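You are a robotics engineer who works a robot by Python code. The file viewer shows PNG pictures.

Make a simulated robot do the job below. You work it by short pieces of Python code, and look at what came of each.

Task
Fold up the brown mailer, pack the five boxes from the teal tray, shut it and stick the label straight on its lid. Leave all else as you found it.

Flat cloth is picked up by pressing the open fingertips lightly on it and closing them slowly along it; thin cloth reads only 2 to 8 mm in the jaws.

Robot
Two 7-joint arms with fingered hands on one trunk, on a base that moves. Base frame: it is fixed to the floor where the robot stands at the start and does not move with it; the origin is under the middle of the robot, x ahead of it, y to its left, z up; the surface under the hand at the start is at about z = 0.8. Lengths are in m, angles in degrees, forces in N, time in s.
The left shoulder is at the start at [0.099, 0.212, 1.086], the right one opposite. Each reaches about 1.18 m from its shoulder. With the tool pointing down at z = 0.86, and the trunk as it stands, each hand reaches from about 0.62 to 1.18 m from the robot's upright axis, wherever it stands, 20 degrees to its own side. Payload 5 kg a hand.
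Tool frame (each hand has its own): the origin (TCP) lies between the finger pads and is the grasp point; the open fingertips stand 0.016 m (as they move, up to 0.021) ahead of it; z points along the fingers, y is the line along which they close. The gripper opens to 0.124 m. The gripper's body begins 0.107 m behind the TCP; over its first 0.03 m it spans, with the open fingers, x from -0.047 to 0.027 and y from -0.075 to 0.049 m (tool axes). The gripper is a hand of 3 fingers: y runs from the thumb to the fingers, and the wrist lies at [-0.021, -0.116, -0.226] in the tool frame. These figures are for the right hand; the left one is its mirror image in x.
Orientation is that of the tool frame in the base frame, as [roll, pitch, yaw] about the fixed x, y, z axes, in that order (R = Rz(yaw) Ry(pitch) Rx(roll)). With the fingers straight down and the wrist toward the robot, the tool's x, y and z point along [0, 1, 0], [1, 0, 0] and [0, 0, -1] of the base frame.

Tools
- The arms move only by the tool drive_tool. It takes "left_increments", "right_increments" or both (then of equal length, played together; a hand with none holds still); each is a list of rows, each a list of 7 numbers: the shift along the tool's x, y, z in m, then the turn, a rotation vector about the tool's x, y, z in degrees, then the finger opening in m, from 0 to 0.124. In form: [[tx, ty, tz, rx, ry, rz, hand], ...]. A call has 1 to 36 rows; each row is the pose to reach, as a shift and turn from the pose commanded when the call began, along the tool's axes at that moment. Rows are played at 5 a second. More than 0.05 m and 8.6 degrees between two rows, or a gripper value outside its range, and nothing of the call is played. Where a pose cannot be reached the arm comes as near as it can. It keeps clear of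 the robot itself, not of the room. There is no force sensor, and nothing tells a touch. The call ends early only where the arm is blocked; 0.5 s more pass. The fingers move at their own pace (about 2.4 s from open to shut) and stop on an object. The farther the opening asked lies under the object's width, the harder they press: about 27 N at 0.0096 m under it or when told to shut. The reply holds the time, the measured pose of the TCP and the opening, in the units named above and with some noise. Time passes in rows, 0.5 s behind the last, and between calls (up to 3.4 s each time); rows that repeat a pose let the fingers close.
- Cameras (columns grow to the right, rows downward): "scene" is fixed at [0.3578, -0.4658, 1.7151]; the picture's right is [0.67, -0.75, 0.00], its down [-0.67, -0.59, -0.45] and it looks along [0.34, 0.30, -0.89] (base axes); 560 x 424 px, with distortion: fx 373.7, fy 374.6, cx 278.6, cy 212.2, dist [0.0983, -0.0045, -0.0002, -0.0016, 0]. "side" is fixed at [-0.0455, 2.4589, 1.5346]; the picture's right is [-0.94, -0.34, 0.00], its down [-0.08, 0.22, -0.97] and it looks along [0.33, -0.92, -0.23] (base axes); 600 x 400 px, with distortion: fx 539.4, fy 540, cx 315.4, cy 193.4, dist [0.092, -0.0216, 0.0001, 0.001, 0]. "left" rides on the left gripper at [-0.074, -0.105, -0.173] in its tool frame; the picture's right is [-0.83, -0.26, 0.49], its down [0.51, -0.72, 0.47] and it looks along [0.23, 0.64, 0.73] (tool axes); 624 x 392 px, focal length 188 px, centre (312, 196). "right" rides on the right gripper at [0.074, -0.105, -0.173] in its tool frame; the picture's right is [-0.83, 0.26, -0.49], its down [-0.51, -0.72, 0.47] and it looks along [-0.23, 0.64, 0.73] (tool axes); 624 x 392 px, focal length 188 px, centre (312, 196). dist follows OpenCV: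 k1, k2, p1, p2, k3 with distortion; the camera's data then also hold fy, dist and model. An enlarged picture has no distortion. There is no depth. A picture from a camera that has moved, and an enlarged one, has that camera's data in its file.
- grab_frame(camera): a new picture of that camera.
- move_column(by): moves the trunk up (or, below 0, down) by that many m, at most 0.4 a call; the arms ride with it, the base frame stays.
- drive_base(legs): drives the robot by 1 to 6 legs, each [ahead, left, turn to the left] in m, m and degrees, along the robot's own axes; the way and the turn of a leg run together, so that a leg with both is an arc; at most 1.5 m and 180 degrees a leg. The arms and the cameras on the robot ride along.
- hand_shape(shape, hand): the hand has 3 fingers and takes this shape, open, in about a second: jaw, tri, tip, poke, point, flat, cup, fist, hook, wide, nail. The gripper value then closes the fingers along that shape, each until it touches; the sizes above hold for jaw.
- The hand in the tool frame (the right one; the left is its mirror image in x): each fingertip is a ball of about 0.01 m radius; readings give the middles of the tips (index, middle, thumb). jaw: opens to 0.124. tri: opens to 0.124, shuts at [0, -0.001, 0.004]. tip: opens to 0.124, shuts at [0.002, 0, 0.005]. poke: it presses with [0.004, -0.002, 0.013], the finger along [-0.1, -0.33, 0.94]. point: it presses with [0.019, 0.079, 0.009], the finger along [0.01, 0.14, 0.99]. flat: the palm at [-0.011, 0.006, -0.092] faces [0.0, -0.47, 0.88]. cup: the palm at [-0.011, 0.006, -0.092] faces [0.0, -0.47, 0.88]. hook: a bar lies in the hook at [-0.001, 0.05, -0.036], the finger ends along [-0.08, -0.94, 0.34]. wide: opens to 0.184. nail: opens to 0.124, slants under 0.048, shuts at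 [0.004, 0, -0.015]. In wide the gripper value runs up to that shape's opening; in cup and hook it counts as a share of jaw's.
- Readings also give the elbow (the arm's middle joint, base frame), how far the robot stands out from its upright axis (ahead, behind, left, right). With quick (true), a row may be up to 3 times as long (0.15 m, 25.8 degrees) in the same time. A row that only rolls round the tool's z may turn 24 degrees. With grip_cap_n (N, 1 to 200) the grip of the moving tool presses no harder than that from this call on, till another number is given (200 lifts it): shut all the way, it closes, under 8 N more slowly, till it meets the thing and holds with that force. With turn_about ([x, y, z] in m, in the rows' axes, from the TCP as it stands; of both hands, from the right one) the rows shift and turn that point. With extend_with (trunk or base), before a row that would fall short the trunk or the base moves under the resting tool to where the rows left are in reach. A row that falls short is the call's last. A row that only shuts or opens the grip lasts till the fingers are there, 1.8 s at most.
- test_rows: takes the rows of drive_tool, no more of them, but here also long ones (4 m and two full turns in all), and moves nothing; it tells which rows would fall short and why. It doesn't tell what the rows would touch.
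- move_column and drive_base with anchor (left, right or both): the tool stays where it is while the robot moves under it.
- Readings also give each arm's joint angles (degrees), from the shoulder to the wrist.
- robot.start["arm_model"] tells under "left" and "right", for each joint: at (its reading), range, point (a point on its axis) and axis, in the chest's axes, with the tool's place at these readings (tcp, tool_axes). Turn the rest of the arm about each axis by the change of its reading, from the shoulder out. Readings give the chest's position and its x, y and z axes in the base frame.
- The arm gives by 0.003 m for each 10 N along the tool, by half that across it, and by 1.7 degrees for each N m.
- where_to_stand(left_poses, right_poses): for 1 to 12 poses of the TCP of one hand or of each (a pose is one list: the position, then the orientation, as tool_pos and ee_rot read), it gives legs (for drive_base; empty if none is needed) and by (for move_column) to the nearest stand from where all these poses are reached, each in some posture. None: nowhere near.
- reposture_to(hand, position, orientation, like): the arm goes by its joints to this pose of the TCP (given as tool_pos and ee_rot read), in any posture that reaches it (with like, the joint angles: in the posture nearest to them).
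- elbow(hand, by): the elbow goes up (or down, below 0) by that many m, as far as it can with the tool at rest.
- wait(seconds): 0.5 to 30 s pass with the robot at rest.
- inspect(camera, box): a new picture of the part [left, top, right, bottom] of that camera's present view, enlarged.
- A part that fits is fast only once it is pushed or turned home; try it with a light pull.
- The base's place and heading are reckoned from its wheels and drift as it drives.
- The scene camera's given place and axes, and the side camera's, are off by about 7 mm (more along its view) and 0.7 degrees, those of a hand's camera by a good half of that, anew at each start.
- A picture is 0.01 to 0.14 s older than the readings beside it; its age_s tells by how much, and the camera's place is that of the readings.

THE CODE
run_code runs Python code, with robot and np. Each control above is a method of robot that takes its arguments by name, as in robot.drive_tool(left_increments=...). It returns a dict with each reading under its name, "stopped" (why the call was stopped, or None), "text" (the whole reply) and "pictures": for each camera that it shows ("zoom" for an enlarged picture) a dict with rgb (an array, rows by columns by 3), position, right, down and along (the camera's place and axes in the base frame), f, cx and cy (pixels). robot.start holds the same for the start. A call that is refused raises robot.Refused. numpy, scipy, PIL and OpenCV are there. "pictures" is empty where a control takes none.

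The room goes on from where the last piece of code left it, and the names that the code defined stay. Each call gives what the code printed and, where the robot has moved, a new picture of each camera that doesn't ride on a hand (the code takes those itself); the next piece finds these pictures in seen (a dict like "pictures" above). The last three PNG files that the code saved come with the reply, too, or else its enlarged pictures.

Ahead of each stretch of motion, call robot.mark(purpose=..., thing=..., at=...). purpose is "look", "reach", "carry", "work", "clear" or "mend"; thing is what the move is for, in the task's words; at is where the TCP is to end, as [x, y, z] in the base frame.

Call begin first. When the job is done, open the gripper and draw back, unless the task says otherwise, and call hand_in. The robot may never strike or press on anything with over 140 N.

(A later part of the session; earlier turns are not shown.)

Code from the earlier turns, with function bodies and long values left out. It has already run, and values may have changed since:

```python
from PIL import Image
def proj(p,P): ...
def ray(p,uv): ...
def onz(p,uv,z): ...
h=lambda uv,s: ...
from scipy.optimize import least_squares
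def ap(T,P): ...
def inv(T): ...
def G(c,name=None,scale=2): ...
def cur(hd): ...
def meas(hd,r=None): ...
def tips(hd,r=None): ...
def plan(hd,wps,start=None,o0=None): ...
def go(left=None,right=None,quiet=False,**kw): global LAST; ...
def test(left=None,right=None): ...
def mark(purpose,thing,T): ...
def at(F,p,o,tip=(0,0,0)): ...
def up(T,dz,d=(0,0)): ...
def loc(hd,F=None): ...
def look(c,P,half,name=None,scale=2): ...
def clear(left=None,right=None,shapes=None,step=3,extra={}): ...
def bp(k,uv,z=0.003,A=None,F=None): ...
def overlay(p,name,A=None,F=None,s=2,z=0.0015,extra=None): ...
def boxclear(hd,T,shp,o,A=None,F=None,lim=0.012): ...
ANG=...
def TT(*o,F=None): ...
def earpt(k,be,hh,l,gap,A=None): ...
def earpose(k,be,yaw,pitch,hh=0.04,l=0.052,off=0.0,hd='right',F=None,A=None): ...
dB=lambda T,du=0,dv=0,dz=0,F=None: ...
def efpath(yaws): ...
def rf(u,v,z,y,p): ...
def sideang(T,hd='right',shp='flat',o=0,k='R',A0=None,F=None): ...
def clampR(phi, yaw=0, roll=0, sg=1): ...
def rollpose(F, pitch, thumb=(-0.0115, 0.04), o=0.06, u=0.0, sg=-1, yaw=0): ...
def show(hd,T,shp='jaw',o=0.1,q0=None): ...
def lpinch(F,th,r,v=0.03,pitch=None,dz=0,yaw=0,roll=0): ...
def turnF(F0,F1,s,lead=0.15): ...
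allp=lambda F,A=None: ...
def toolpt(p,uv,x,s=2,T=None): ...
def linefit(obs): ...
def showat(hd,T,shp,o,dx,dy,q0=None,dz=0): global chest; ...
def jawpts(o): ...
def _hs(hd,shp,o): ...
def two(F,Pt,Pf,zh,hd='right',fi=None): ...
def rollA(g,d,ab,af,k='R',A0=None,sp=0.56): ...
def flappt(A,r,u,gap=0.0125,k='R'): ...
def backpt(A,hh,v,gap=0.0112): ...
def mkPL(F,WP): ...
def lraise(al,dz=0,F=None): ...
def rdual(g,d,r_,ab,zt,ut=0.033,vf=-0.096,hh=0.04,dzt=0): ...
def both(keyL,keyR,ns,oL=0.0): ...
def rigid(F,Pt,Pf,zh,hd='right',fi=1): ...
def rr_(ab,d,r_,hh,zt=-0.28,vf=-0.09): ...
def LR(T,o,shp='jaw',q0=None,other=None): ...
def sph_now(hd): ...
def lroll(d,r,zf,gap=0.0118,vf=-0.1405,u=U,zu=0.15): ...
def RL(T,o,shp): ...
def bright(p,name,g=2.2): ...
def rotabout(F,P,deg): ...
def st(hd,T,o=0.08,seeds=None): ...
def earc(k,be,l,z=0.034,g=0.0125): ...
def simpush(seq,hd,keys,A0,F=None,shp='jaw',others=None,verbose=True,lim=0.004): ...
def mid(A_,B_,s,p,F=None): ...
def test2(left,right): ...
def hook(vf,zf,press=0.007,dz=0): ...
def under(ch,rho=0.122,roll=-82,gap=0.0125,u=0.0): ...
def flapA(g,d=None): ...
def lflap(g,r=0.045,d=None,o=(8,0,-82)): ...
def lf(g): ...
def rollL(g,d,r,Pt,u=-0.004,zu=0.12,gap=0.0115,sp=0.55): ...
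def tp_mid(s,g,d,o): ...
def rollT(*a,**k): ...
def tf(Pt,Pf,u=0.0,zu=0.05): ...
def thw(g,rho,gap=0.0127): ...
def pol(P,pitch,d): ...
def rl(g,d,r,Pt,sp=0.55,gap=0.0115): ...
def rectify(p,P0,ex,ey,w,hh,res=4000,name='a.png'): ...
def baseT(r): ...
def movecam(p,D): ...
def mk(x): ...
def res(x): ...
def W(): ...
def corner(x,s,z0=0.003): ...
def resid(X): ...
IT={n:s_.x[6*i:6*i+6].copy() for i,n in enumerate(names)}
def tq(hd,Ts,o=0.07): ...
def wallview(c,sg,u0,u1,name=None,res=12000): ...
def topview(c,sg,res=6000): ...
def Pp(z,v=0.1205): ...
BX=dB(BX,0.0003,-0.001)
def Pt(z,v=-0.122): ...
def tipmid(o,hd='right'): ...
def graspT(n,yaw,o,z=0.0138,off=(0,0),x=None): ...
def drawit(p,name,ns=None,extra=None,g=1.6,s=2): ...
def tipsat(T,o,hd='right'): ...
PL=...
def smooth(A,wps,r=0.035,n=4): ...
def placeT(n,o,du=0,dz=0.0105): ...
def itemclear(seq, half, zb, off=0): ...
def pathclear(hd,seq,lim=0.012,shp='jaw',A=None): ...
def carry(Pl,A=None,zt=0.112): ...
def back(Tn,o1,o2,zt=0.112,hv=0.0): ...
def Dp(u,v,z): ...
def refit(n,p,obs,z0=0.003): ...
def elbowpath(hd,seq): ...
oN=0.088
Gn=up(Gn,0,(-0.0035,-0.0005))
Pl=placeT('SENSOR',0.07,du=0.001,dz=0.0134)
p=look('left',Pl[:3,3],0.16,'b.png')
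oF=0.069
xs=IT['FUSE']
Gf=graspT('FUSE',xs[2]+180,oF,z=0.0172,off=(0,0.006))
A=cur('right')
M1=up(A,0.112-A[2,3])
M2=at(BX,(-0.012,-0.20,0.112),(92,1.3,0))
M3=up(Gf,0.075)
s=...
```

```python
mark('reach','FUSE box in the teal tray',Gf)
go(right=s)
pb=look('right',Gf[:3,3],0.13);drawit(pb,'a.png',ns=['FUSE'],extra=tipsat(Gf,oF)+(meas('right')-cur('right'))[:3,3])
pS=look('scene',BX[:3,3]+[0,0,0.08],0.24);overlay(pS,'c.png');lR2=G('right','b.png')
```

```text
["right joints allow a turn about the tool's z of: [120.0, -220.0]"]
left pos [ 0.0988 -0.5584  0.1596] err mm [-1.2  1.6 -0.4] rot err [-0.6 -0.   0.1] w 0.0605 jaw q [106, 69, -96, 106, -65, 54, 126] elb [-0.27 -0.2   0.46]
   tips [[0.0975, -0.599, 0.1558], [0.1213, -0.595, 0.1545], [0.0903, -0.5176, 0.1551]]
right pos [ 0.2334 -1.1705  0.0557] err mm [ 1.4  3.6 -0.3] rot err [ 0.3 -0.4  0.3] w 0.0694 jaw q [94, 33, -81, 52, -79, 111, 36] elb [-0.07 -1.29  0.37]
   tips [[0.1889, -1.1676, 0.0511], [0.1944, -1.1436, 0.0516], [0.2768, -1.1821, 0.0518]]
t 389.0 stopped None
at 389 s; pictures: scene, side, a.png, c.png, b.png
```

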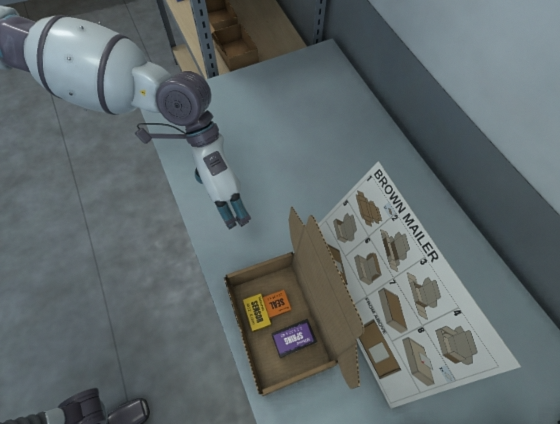

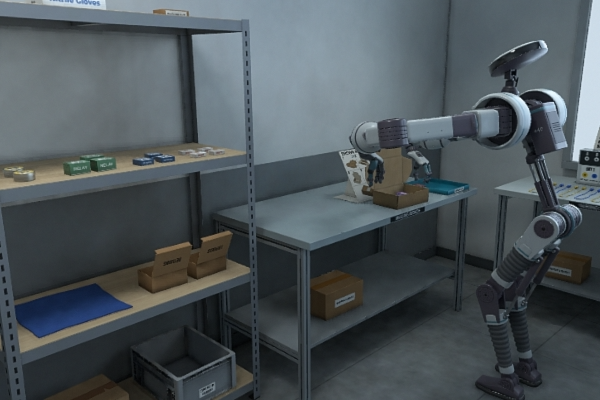

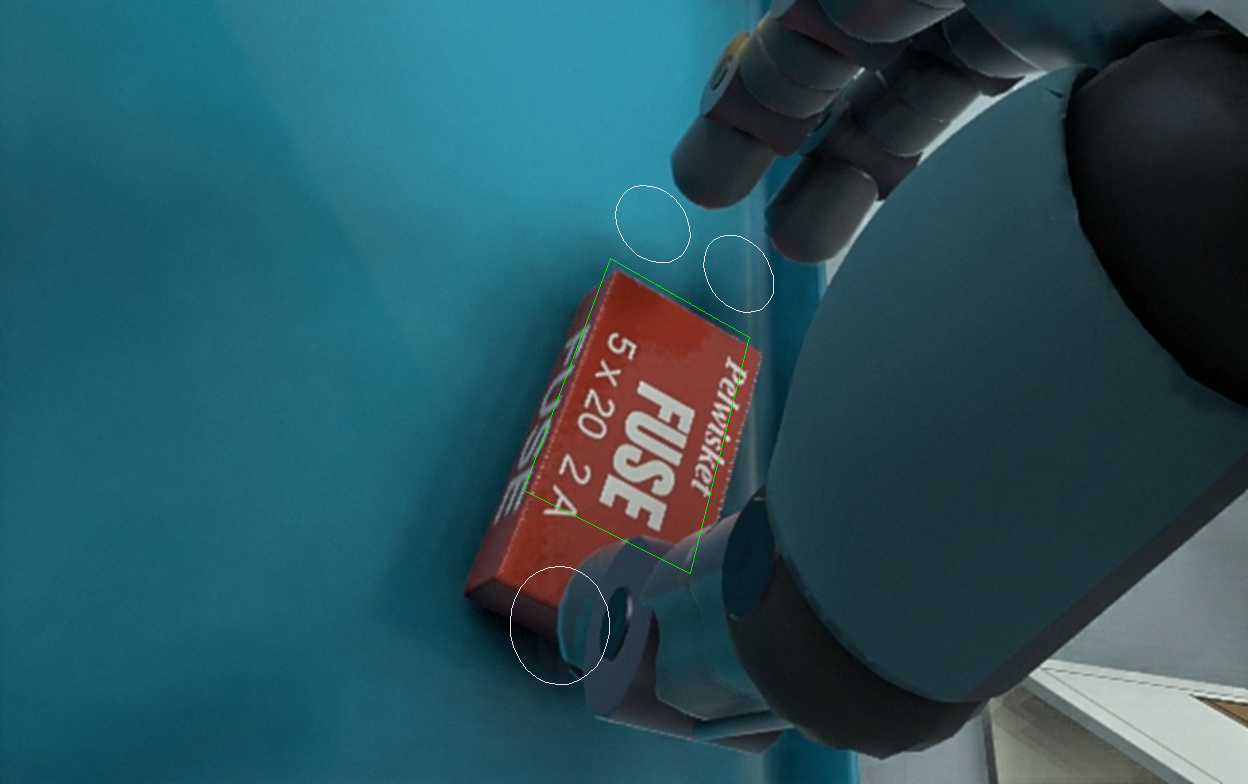

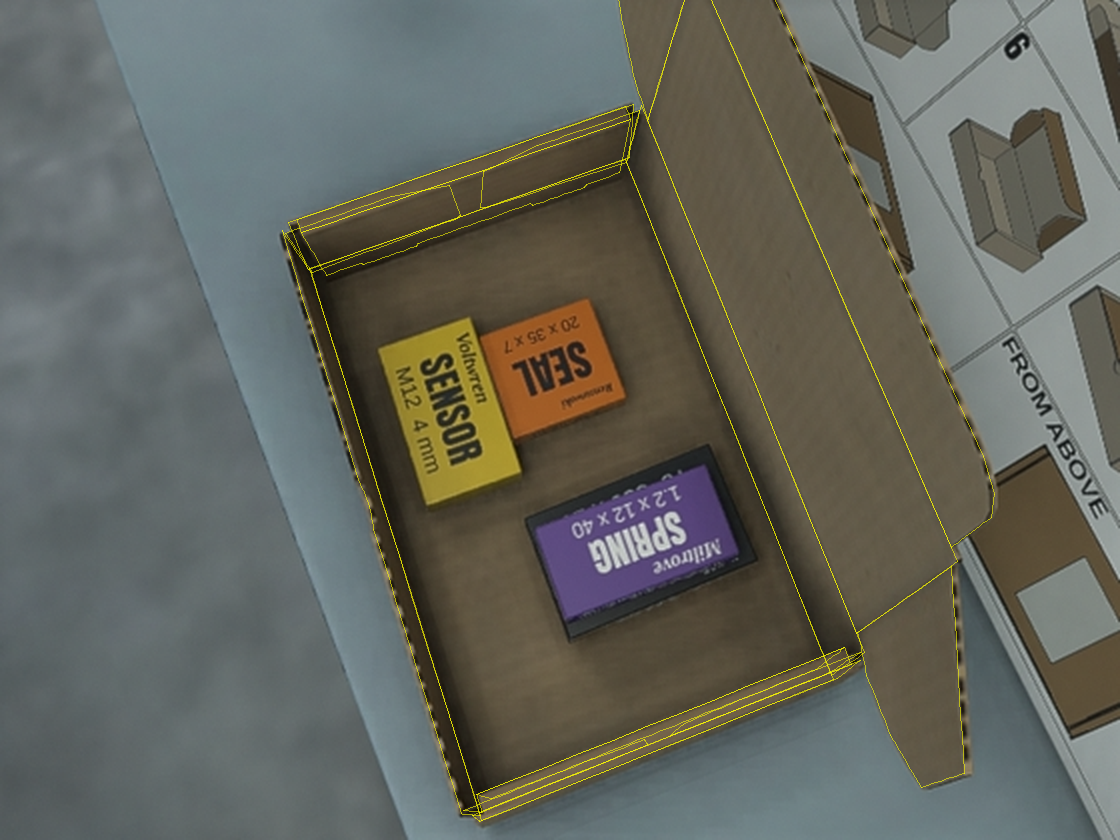

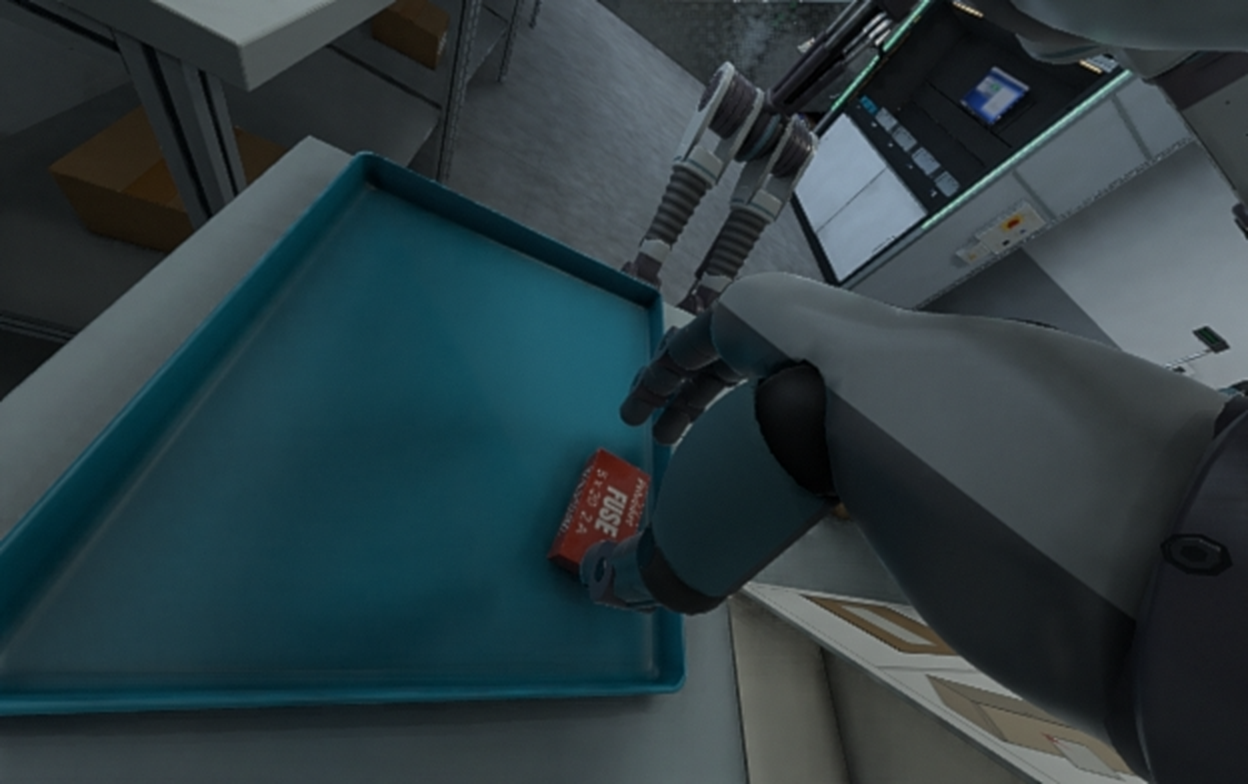

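```python
obs=[((-1,-1,1),(616,269)),((-1,1,1),(761,352)),((1,-1,1),(495,578)),((1,-1,0),(464,595))]
s_=least_squares(lambda x:np.concatenate([(proj(pb,corner(x,s))[0]-h(uv,2)).ravel() for s,uv in obs]),IT['FUSE'],x_scale=[.001,.001,1,.001,.001,.001]);IT['FUSE']=s_.x;print(s_.x.round(4),s_.fun.round(1))
print(onz(pb,h([(826,262),(858,780)],2),0.027),ap(inv(BX),onz(pS,h([(379,346),(471,317),(522,472),(426,505)],2),0.0218)).round(4))
xs=IT['FUSE'];oF=xs[3]+0.013;Gf=graspT('FUSE',xs[2]+180,oF,z=0.0172,off=(0,0.006));print(oF,tipsat(Gf,oF))
```

```text
[  0.243   -1.1682 -16.9338   0.0703   0.0398   0.0165] [ 0.  -0.3 -0.1  0.2  0.3  0.3 -0.2 -0.3]
[[ 0.1913 -1.1242  0.027 ]
 [ 0.2992 -1.1246  0.027 ]] [[-0.0619  0.0754  0.0218]
 [-0.0174  0.0737  0.0218]
 [-0.0186 -0.001   0.0218]
 [-0.0636  0.0001  0.0218]]
0.08332532197758238 [[ 0.1891 -1.1673  0.0174]
 [ 0.1963 -1.1435  0.0174]
 [ 0.2908 -1.189   0.017 ]]
at 389 s; pictures: none, as the robot has not moved
```

```python
Gf=up(graspT('FUSE',xs[2]+180,oF,z=0.0172,off=(0,0.0075)),0,(-0.0014,-0.0034))
s=plan('right',[(up(Gf,0.022),oF,0.006),(up(Gf,0.01),oF,0.011),(Gf,oF,0.008)])+[(Gf,0.056)]*3
mark('reach','FUSE box in the teal tray',Gf)
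go(right=s)
p=look('right',Gf[:3,3],0.11);drawit(p,'a.png',ns=['FUSE']);pb=p
PL['FUSE']=(-0.037,0.0365,0.0218)
Pl=placeT('FUSE',0.066,du=-0.0075,dz=0.0136)
A=cur('right');M1=up(A,0.085-A[2,3]);M2=at(BX,(-0.014,-0.19,0.117),(92,1.3,0));M3=up(Pl,0.115-Pl[2,3])
s=plan('right',smooth(A,[(M1,None,0.02,8),(M2,None,0.045,8),(M3,None,0.04,8),(up(Pl,0.012),None,0.025),(Pl,None,0.007)],0.04))
print(len(s),pathclear('right',[(T,0.079) for T,o in s]),itemclear(s,(0.02,0.035),0.018,off=-0.0075));test(right=s);clear(right=s)
```

```text
["right joints allow a turn about the tool's z of: [120.0, -220.0]"]
left pos [ 0.099  -0.5584  0.1599] err mm [-1.   1.6 -0.1] rot err [-0.6 -0.1  0.1] w 0.0605 jaw q [107, 69, -96, 106, -65, 54, 126] elb [-0.26 -0.2   0.46]
   tips [[0.0977, -0.599, 0.1561], [0.1216, -0.595, 0.1548], [0.0905, -0.5176, 0.1554]]
right pos [ 0.2412 -1.1755  0.0212] err mm [1.9 3.2 0.3] rot err [ 0.2 -0.4  0.8] w 0.0644 jaw q [95, 31, -86, 46, -78, 108, 33] elb [-0.06 -1.27  0.36]
   tips [[0.1984, -1.1717, 0.0167], [0.2036, -1.1484, 0.0176], [0.283, -1.1869, 0.0161]]
t 391.8 stopped None
22 {'spineL': (11, (10, 62, -36), 20), 'innerL': (11, (10, 62, -36), 20)} {}
right_increments 22 every row is in reach
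right fingertips at the last pose, as now bent (base frame): [[0.485, -0.265, 0.836], [0.507, -0.276, 0.836], [0.452, -0.344, 0.834]]
clear: {('right', 'board'): (0.069, 0), ('right', 'table(hand)'): (0.016, 0)} ik err 0.0001 {'left': [94, 68, -79, 107, -71, 59, 129], 'right': [82, 33, -79, 103, -102, 53, 157]}
at 392 s; pictures: scene, side, a.png
```

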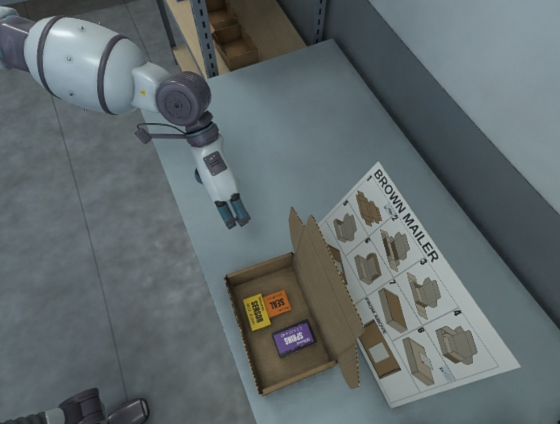

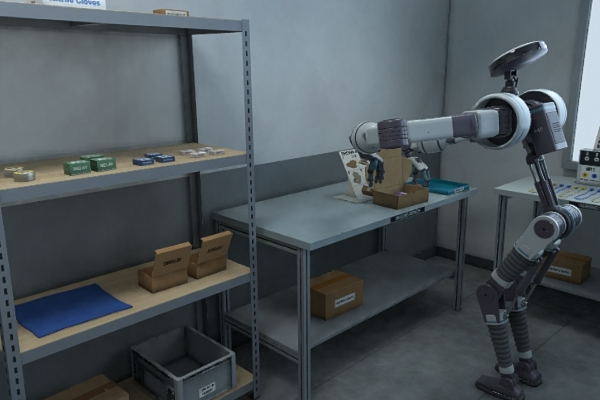

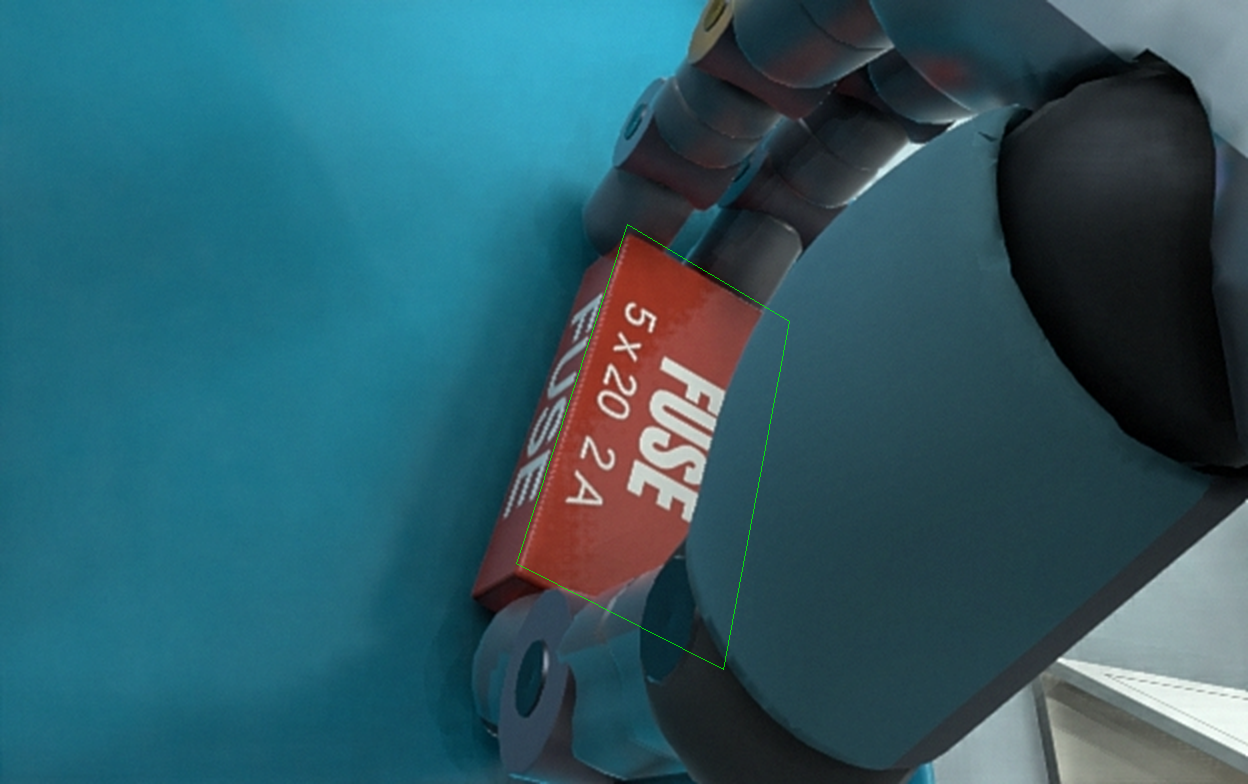

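```python
mark('carry','FUSE box into the mailer',Pl)
go(right=s)
print(loc('right'))
p=look('right',Pl[:3,3],0.14,'a.png');p=look('left',Pl[:3,3],0.16,'b.png')
```

```text
["right joints allow a turn about the tool's z of: [10.0, -360.0]"]
left pos [ 0.099  -0.5584  0.16  ] err mm [-1.   1.6 -0. ] rot err [-0.6 -0.1  0.1] w 0.0605 jaw q [107, 69, -96, 106, -65, 54, 126] elb [-0.26 -0.2   0.46]
   tips [[0.0977, -0.599, 0.1562], [0.1216, -0.595, 0.1549], [0.0905, -0.5176, 0.1555]]
right pos [ 0.0786 -0.771   0.04  ] err mm [-3.5  1.1  0.8] rot err [ 0.1 -0.   0.7] w 0.0641 jaw q [91, 34, -90, 104, -97, 46, 158] elb [-0.08 -1.29  0.33]
   tips [[0.073, -0.7284, 0.0358], [0.0967, -0.7306, 0.0367], [0.0769, -0.8142, 0.0351]]
t 396.5 stopped None
[[-0.0569  0.0796  0.0358]
 [-0.0331  0.0791  0.0367]
 [-0.0465 -0.0057  0.0351]]
at 397 s; pictures: scene, side, a.png, b.png
```

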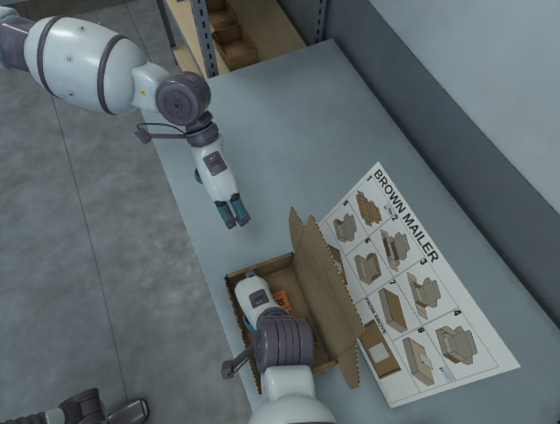

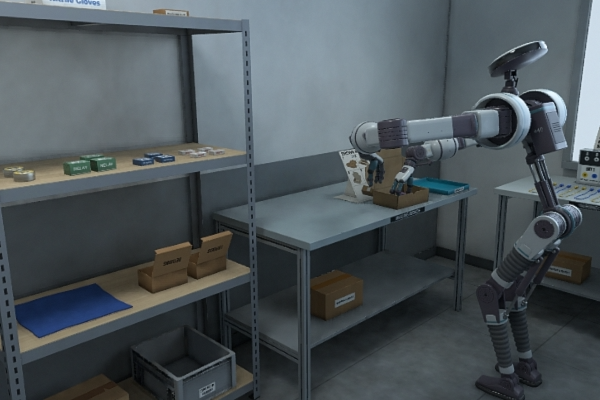

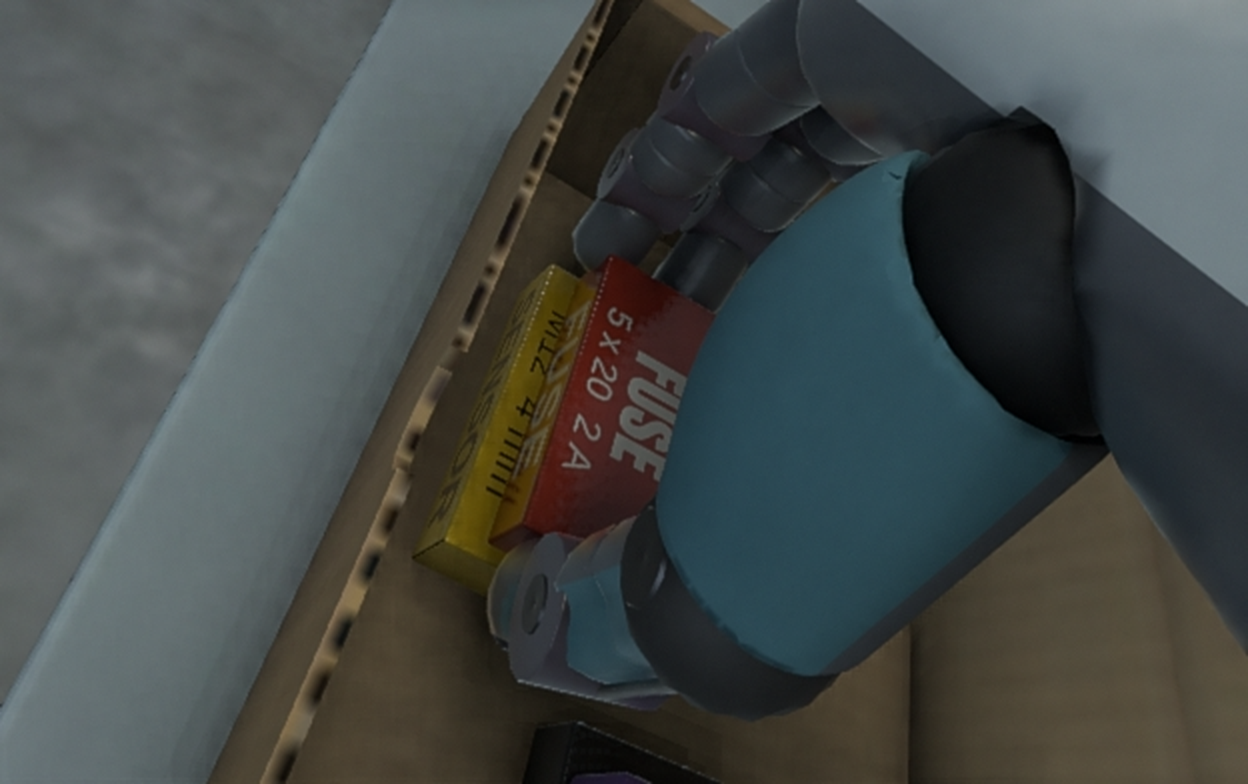

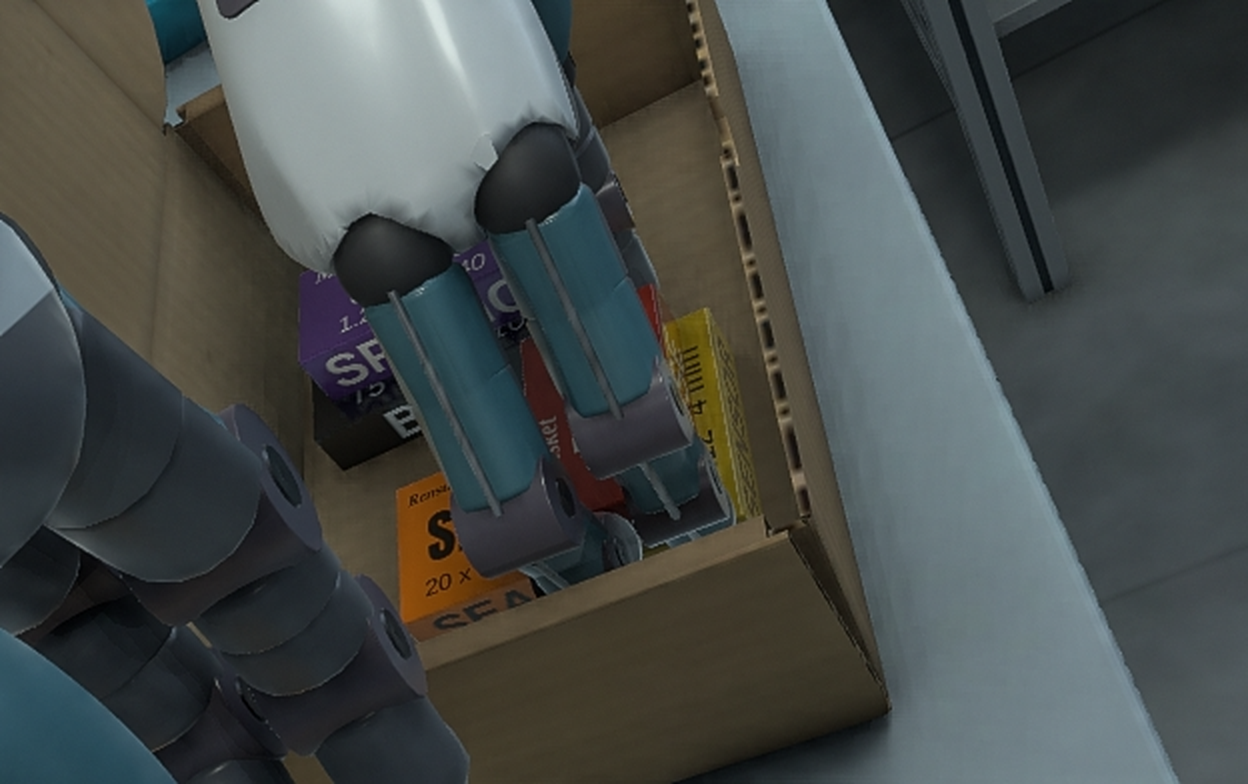

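```python
pS=look('scene',BX[:3,3]+[0.09,0,0.22],0.2);overlay(pS,'a.png')
pD=look('side',BX[:3,3]+[0.06,0,0.17],0.25);overlay(pD,'b.png')
for q in [(0.381,0),(0.315,0),(0.155,0)]: print(ap(inv(BX),bp('tuck' if q[0]>0.3 else 'lid',q,0.0015)))
```

```text
[0.1048 0.     0.3005]
[0.0993 0.     0.2348]
[0.0859 0.     0.0753]
at 397 s; pictures: a.png, b.png
```

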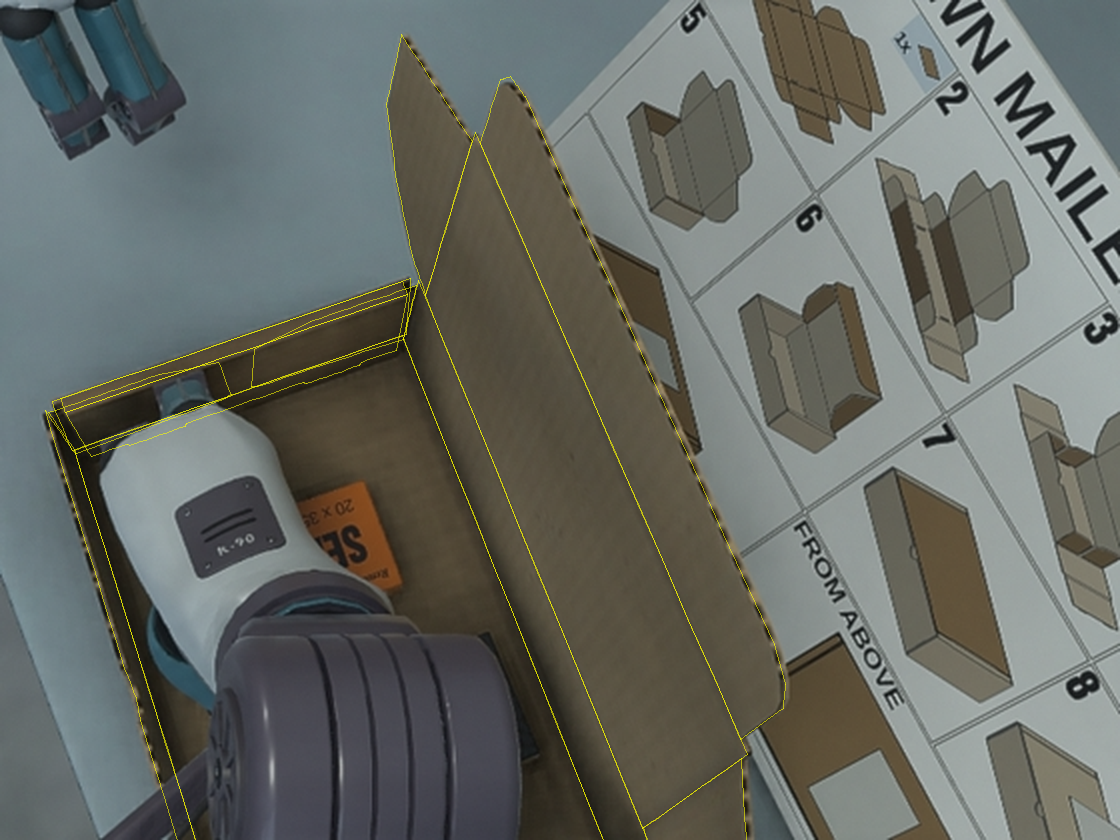

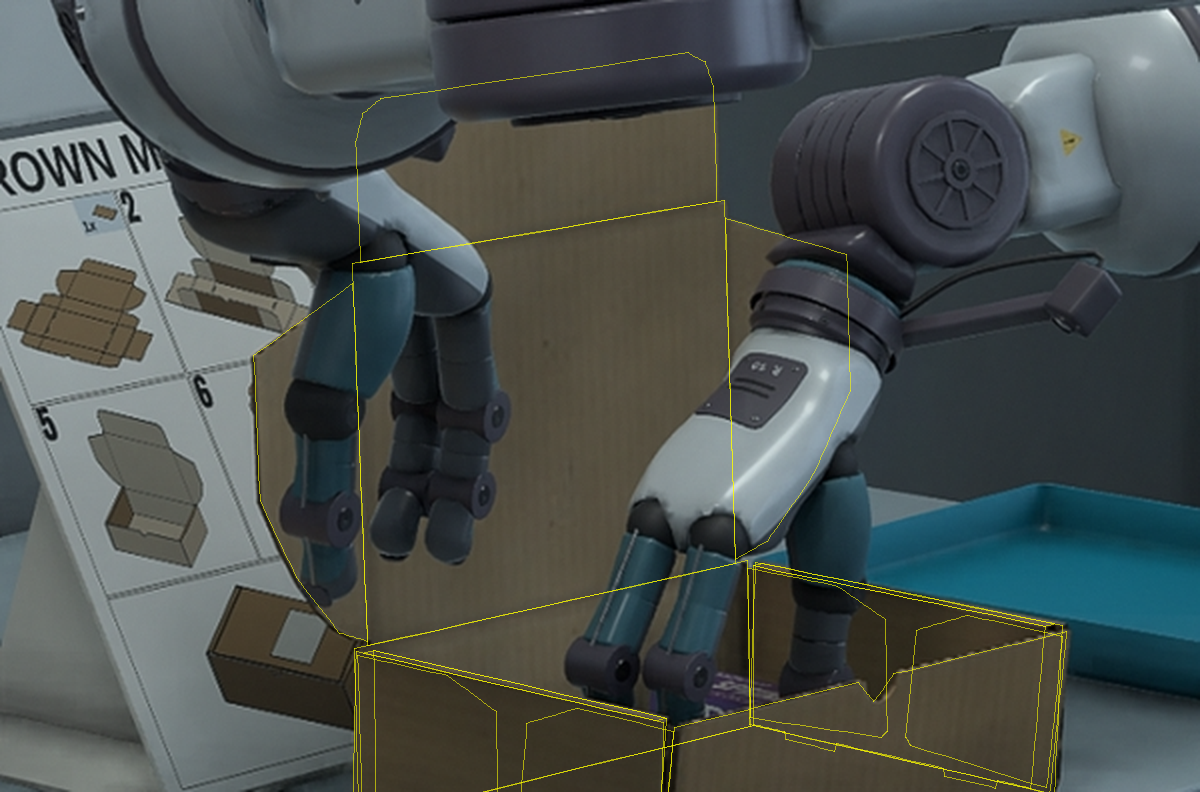

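```python
def AA(phi=None,tk=None,fl=None,fr=None):
    A=dict(ANG)
    if phi is not None: A['lid']=180-phi-A['back']
    if tk is not None: A['tuck']=tk
    if fl is not None: A['dustL']=fl;A['dustR']=fl if fr is None else fr
    return A
oT=0.116;ttT=jawpts(oT)[0][3];rT=0.0115
def strokeT(phi,tk,v=0.0,dz=0.0,du=0.0):
    c=ap(inv(BX),bp('tuck',(0.381,v),0.0,AA(phi,tk)))     # outer corner of the free edge
    n=np.radians(20);off=np.array([-rT*np.sin(n),0,rT*np.cos(n)+0.0007*max(0,1-tk/20)])
    return at(BX,c+off+[du,0,dz],(90,4,0),ttT)
H0=strokeT(94.8,0,dz=0.012)
A=cur('right')
s=[(up(A,0.001),0.078),(up(A,0.002),0.078),(up(A,0.003),0.078)]
s+=plan('right',smooth(s[-1][0],[(up(A,0.02),0.078,0.014),(up(A,0.085),0.08,0.03),(at(BX,(0.035,0.06,0.335),(90,4,0)),oT,0.04),(up(H0,0.008),oT,0.025),(H0,oT,0.01)],0.03),start=s[-1][0],o0=0.078)
sA=s
st=[(strokeT(90,t),oT) for t in range(20,111,10)]
print(len(s),pathclear('right',s));clear(right=s+st);test(right=s+st)
for t in(0,30,60,90,110): print(t,boxclear('right',strokeT(90,t),'jaw',oT,AA(90,t),lim=0.02))
```

```text
17 {'spineL': (11, (10, 62, -36), 0), 'innerL': (11, (10, 62, -36), 0), 'tuck': (11, (0, -68, 2), 16)}
clear: {('right', 'table(hand)'): (0.025, 0), 'LR': (0.049, 26)} ik err 0.0001 {'left': [93, 68, -79, 107, -71, 60, 129], 'right': [112, 31, -94, 99, -75, 47, 156]}
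right_increments 27 every row is in reach
right fingertips at the last pose, as now bent (base frame): [[0.555, -0.268, 1.03], [0.577, -0.28, 1.03], [0.523, -0.347, 1.025]]
0 {'tuck': (-1, (0, -68, 2))}
30 {'tuck': (-1, (0, -68, 2))}
60 {'tuck': (0, (0, -68, 2))}
90 {'tuck': (0, (0, -68, 2))}
110 {'tuck': (0, (0, -68, 2))}
at 397 s; pictures: scene, side
```

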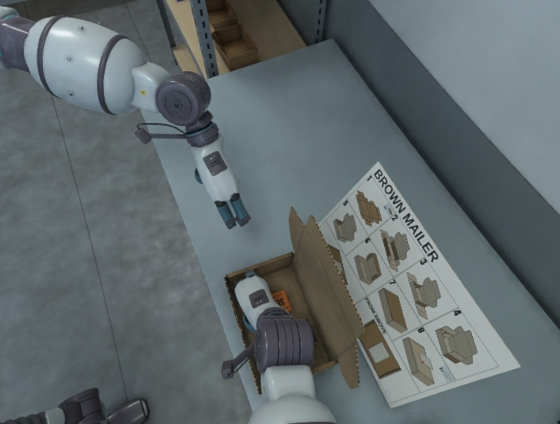

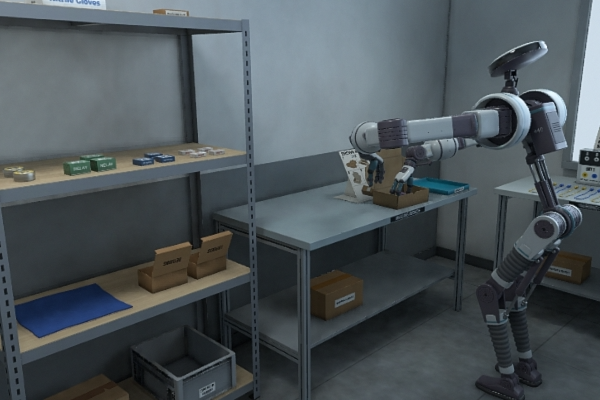

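```python
mark('reach','brown mailer: tuck flap',H0)
go(right=sA);print(loc('right'))
E0=bp('tuck',(0.381,0),0.0015)
pR=look('right',E0,0.07);overlay(pR,'a.png');pL=look('left',E0,0.1);overlay(pL,'b.png');pS=look('scene',BX[:3,3]+[0.03,0,0.12],0.24,'c.png')
```

```text
["right joints allow a turn about the tool's z of: [10.0, -330.0]"]
left pos [ 0.099  -0.5587  0.16  ] err mm [-1.   1.3 -0. ] rot err [-0.6 -0.1  0.1] w 0.0605 jaw q [107, 69, -95, 106, -65, 54, 126] elb [-0.26 -0.2   0.46]
   tips [[0.0977, -0.5993, 0.1562], [0.1216, -0.5952, 0.1549], [0.0905, -0.5179, 0.1555]]
right pos [ 0.2288 -0.751   0.3323] err mm [-2.1  1.1  1.5] rot err [ 0.3 -0.   0.9] w 0.1165 jaw q [109, 26, -76, 84, -74, 65, 149] elb [-0.02 -1.23  0.46]
   tips [[0.2255, -0.6837, 0.3332], [0.2475, -0.6845, 0.3332], [0.2249, -0.8193, 0.3245]]
t 401.1 stopped None
[[0.0919 0.1356 0.3332]
 [0.1139 0.1364 0.3332]
 [0.1014 0.0003 0.3245]]
at 401 s; pictures: scene, side, a.png, b.png, c.png
```

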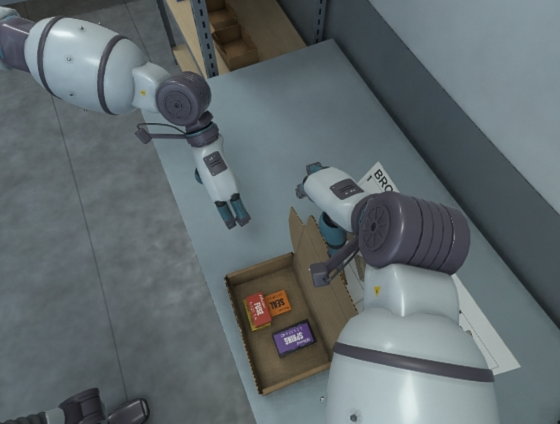

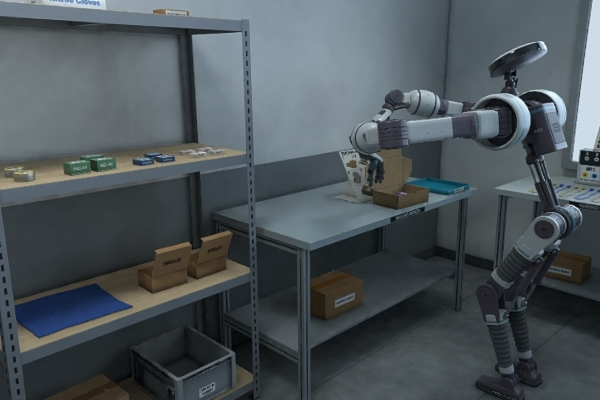

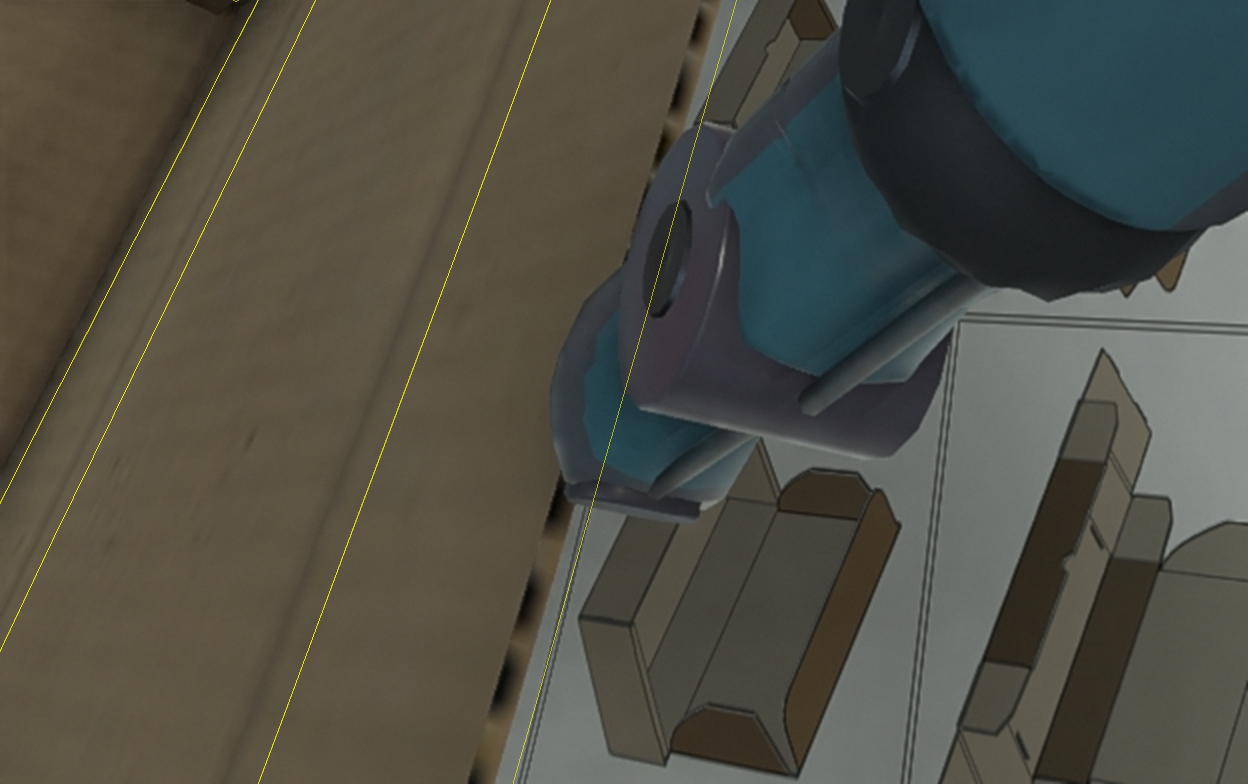

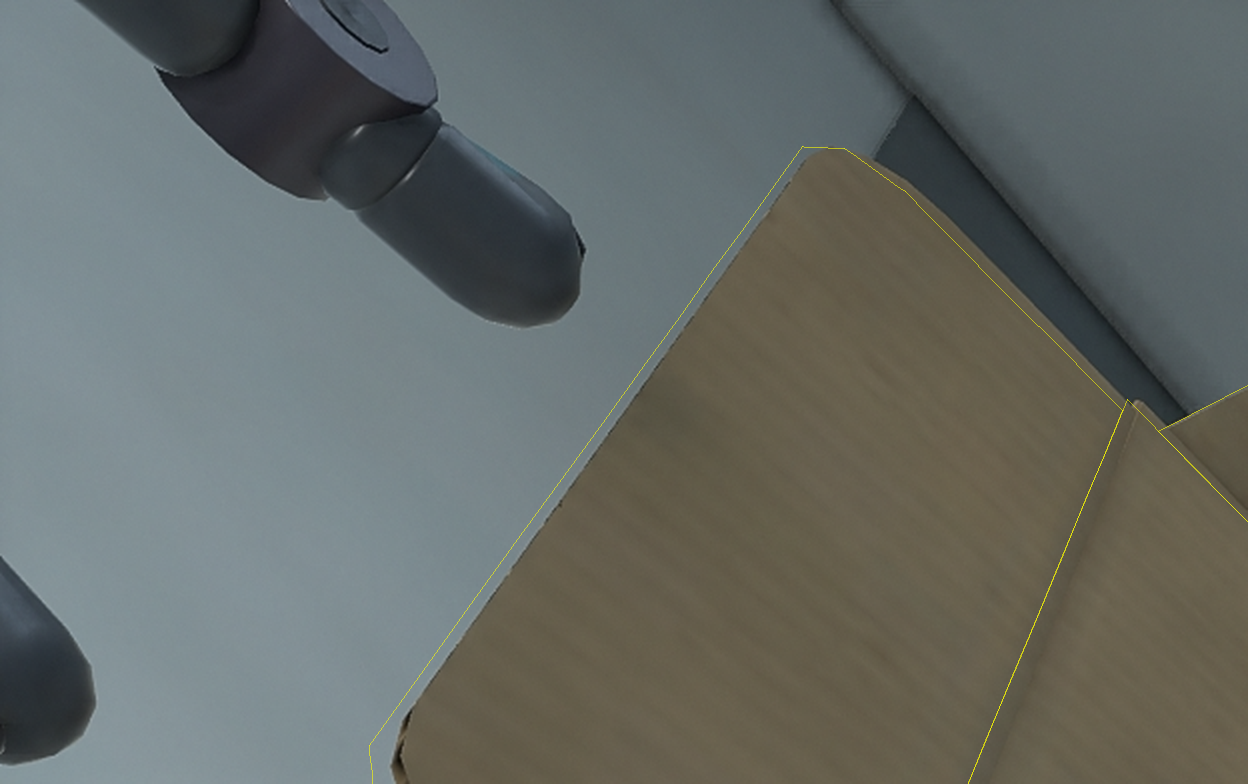

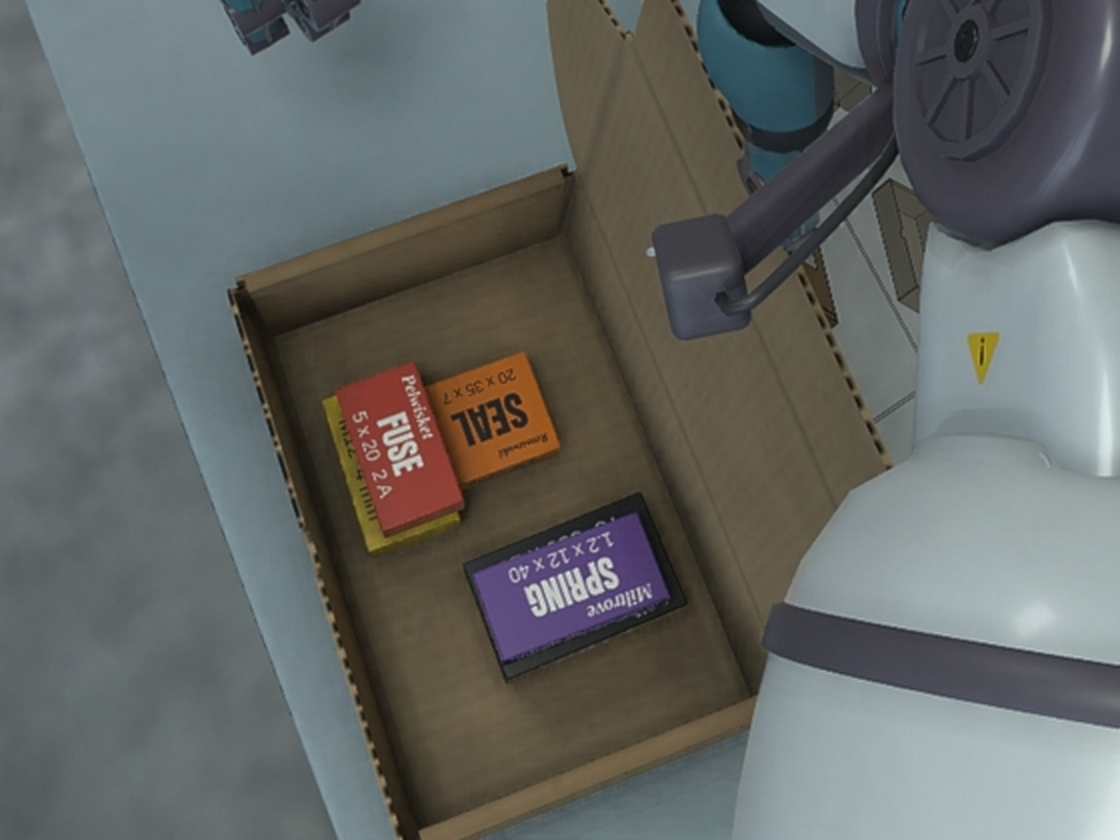

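```python
def plane_uz(p,uvs):
    d=ray(p,h(uvs,2))@BX[:3,:3];c=ap(inv(BX),p['position']);return c[[0,2]],np.mean(d[:,2]/d[:,0])
c1,m1=plane_uz(pR,[(524,588),(468,780),(680,60)]);c2,m2=plane_uz(pL,[(640,392),(420,700),(800,165)])
u_=(c2[1]-c1[1]+m1*c1[0]-m2*c2[0])/(m1-m2);print('inner top corner u,z',u_,c1[1]+m1*(u_-c1[0]),m1,m2,'model',ap(inv(BX),bp('tuck',(0.381,0),0.003)))
for p_,uv in((pL,(520,263)),(pR,(640,402))):
    print(proj(p_,tips('right')[2])[0]*2+0.5,uv,0.0115*p_['f']*2/((tips('right')[2]-p_['position'])@p_['along']))
print(TT((pL,(520,263),2),(pR,(640,402),2)))
```

```text
inner top corner u,z 0.10027512285680389 0.29975836382610493 -2.6106835364934926 -0.12634371165821298 model [0.1033 0.     0.3007]
[477.3831 232.9324] (520, 263) 76.54026925977935
[696.996  350.9543] (640, 402) 113.35273272896464
(array([ 0.1009, -0.0034,  0.3184]), 0.0016)
at 401 s; pictures: none, as the robot has not moved
```

```python
pL=look('left',E0+[0,0,0.008],0.03,'a.png')
print(proj(pL,ap(BX,np.array([[0.101,0,z] for z in(0.2998,0.305,0.31,0.315)])))*2)
im=rectify(pL,ap(BX,np.array([0.076,0,0.335])),BX[:3,0],(0,0,-1),0.05,0.045,16000,None);Image.fromarray(np.clip(im*1.5,0,255).astype('uint8')).save('b.png')
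```

```text
[[846.1026 513.7315]
 [742.5075 416.7667]
 [640.3851 321.1803]
 [535.7065 223.2013]]
at 401 s; pictures: a.png, b.png
```

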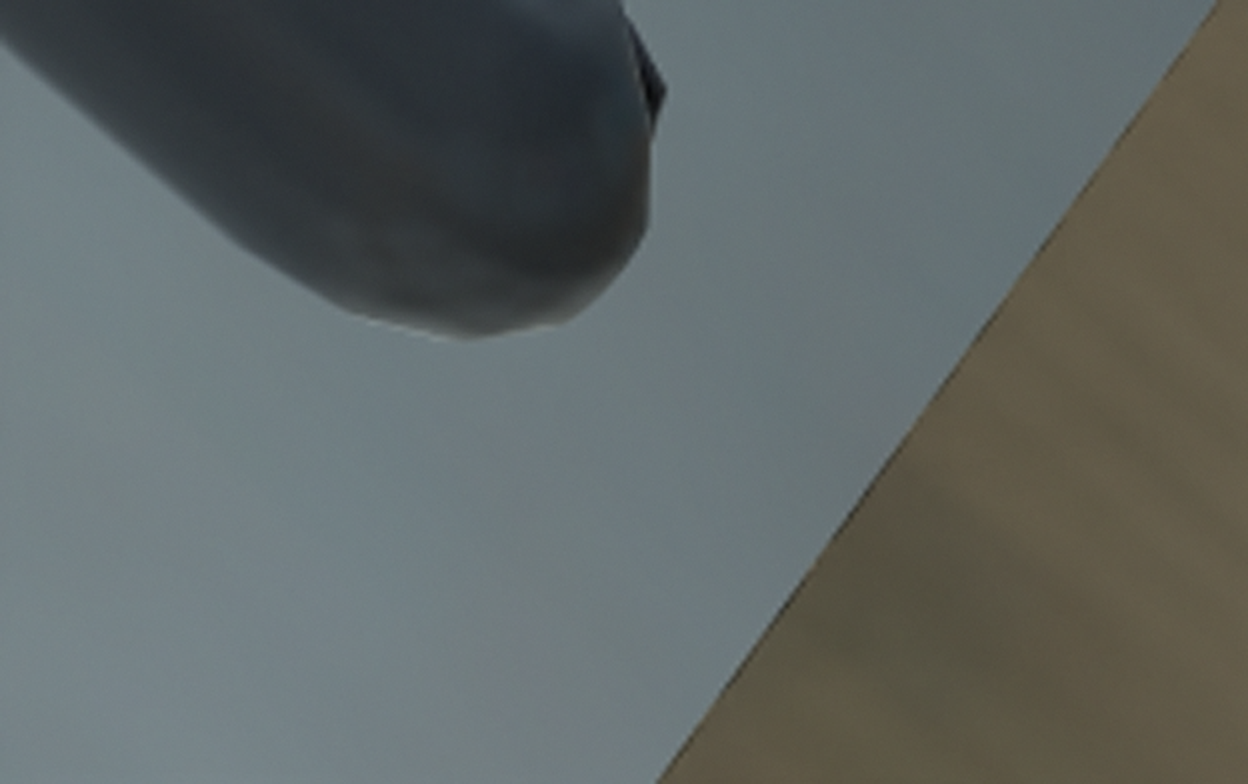

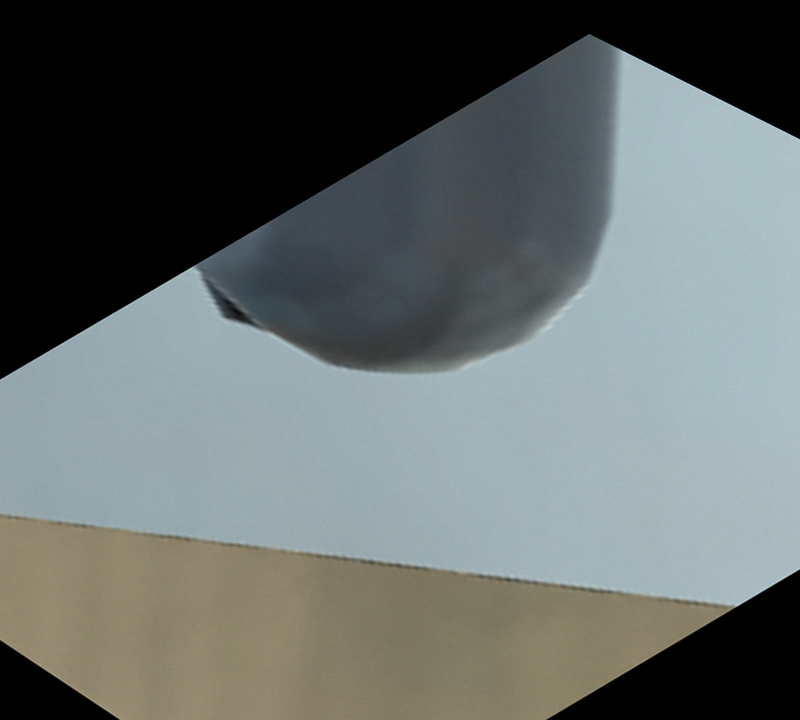

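```python
du=0.0016
s=[(strokeT(94.2,0,dz=0.007,du=du),oT),(strokeT(94,0,dz=0.002,du=du),oT),(strokeT(94,0,dz=-0.0012,du=du),oT),(strokeT(93.3,1,dz=-0.0018,du=du),oT),(strokeT(92.3,4,dz=-0.002,du=du),oT),(strokeT(91.3,9,dz=-0.002,du=du),oT),
   (strokeT(90.6,15,dz=-0.002,du=du),oT),(strokeT(90.2,22,dz=-0.002,du=du),oT),(strokeT(90,30,dz=-0.002,du=du),oT),(strokeT(90,38,dz=-0.002,du=du),oT)]
mark('work','brown mailer: crease the tuck flap',strokeT(90,110))
go(right=s);print(loc('right'))
A_=AA(90,38);E0=bp('tuck',(0.381,0),0.0015,A_)
pR=look('right',E0,0.07);overlay(pR,'a.png',A_);pL=look('left',E0,0.16);overlay(pL,'b.png',A_);overlay(look('side',BX[:3,3]+[0.06,0,0.17],0.25),'c.png',A_)
```

```text
["right joints allow a turn about the tool's z of: [10.0, -330.0]"]
left pos [ 0.0991 -0.5584  0.1599] err mm [-0.9  1.6 -0.1] rot err [-0.6 -0.1  0.1] w 0.0605 jaw q [107, 69, -95, 106, -65, 54, 126] elb [-0.26 -0.2   0.46]
   tips [[0.0978, -0.599, 0.1561], [0.1217, -0.595, 0.1548], [0.0906, -0.5176, 0.1554]]
right pos [ 0.1699 -0.7447  0.3043] err mm [-2.9  3.1  0.4] rot err [ 0.2 -0.2  0.8] w 0.1165 jaw q [107, 29, -78, 95, -78, 61, 156] elb [-0.03 -1.26  0.45]
   tips [[0.1668, -0.6773, 0.3051], [0.1888, -0.6782, 0.3051], [0.1659, -0.813, 0.2967]]
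t 403.6 stopped None
[[0.0328 0.1375 0.3051]
 [0.0548 0.1383 0.3051]
 [0.0421 0.0022 0.2967]]
at 404 s; pictures: scene, side, a.png, b.png, c.png
```

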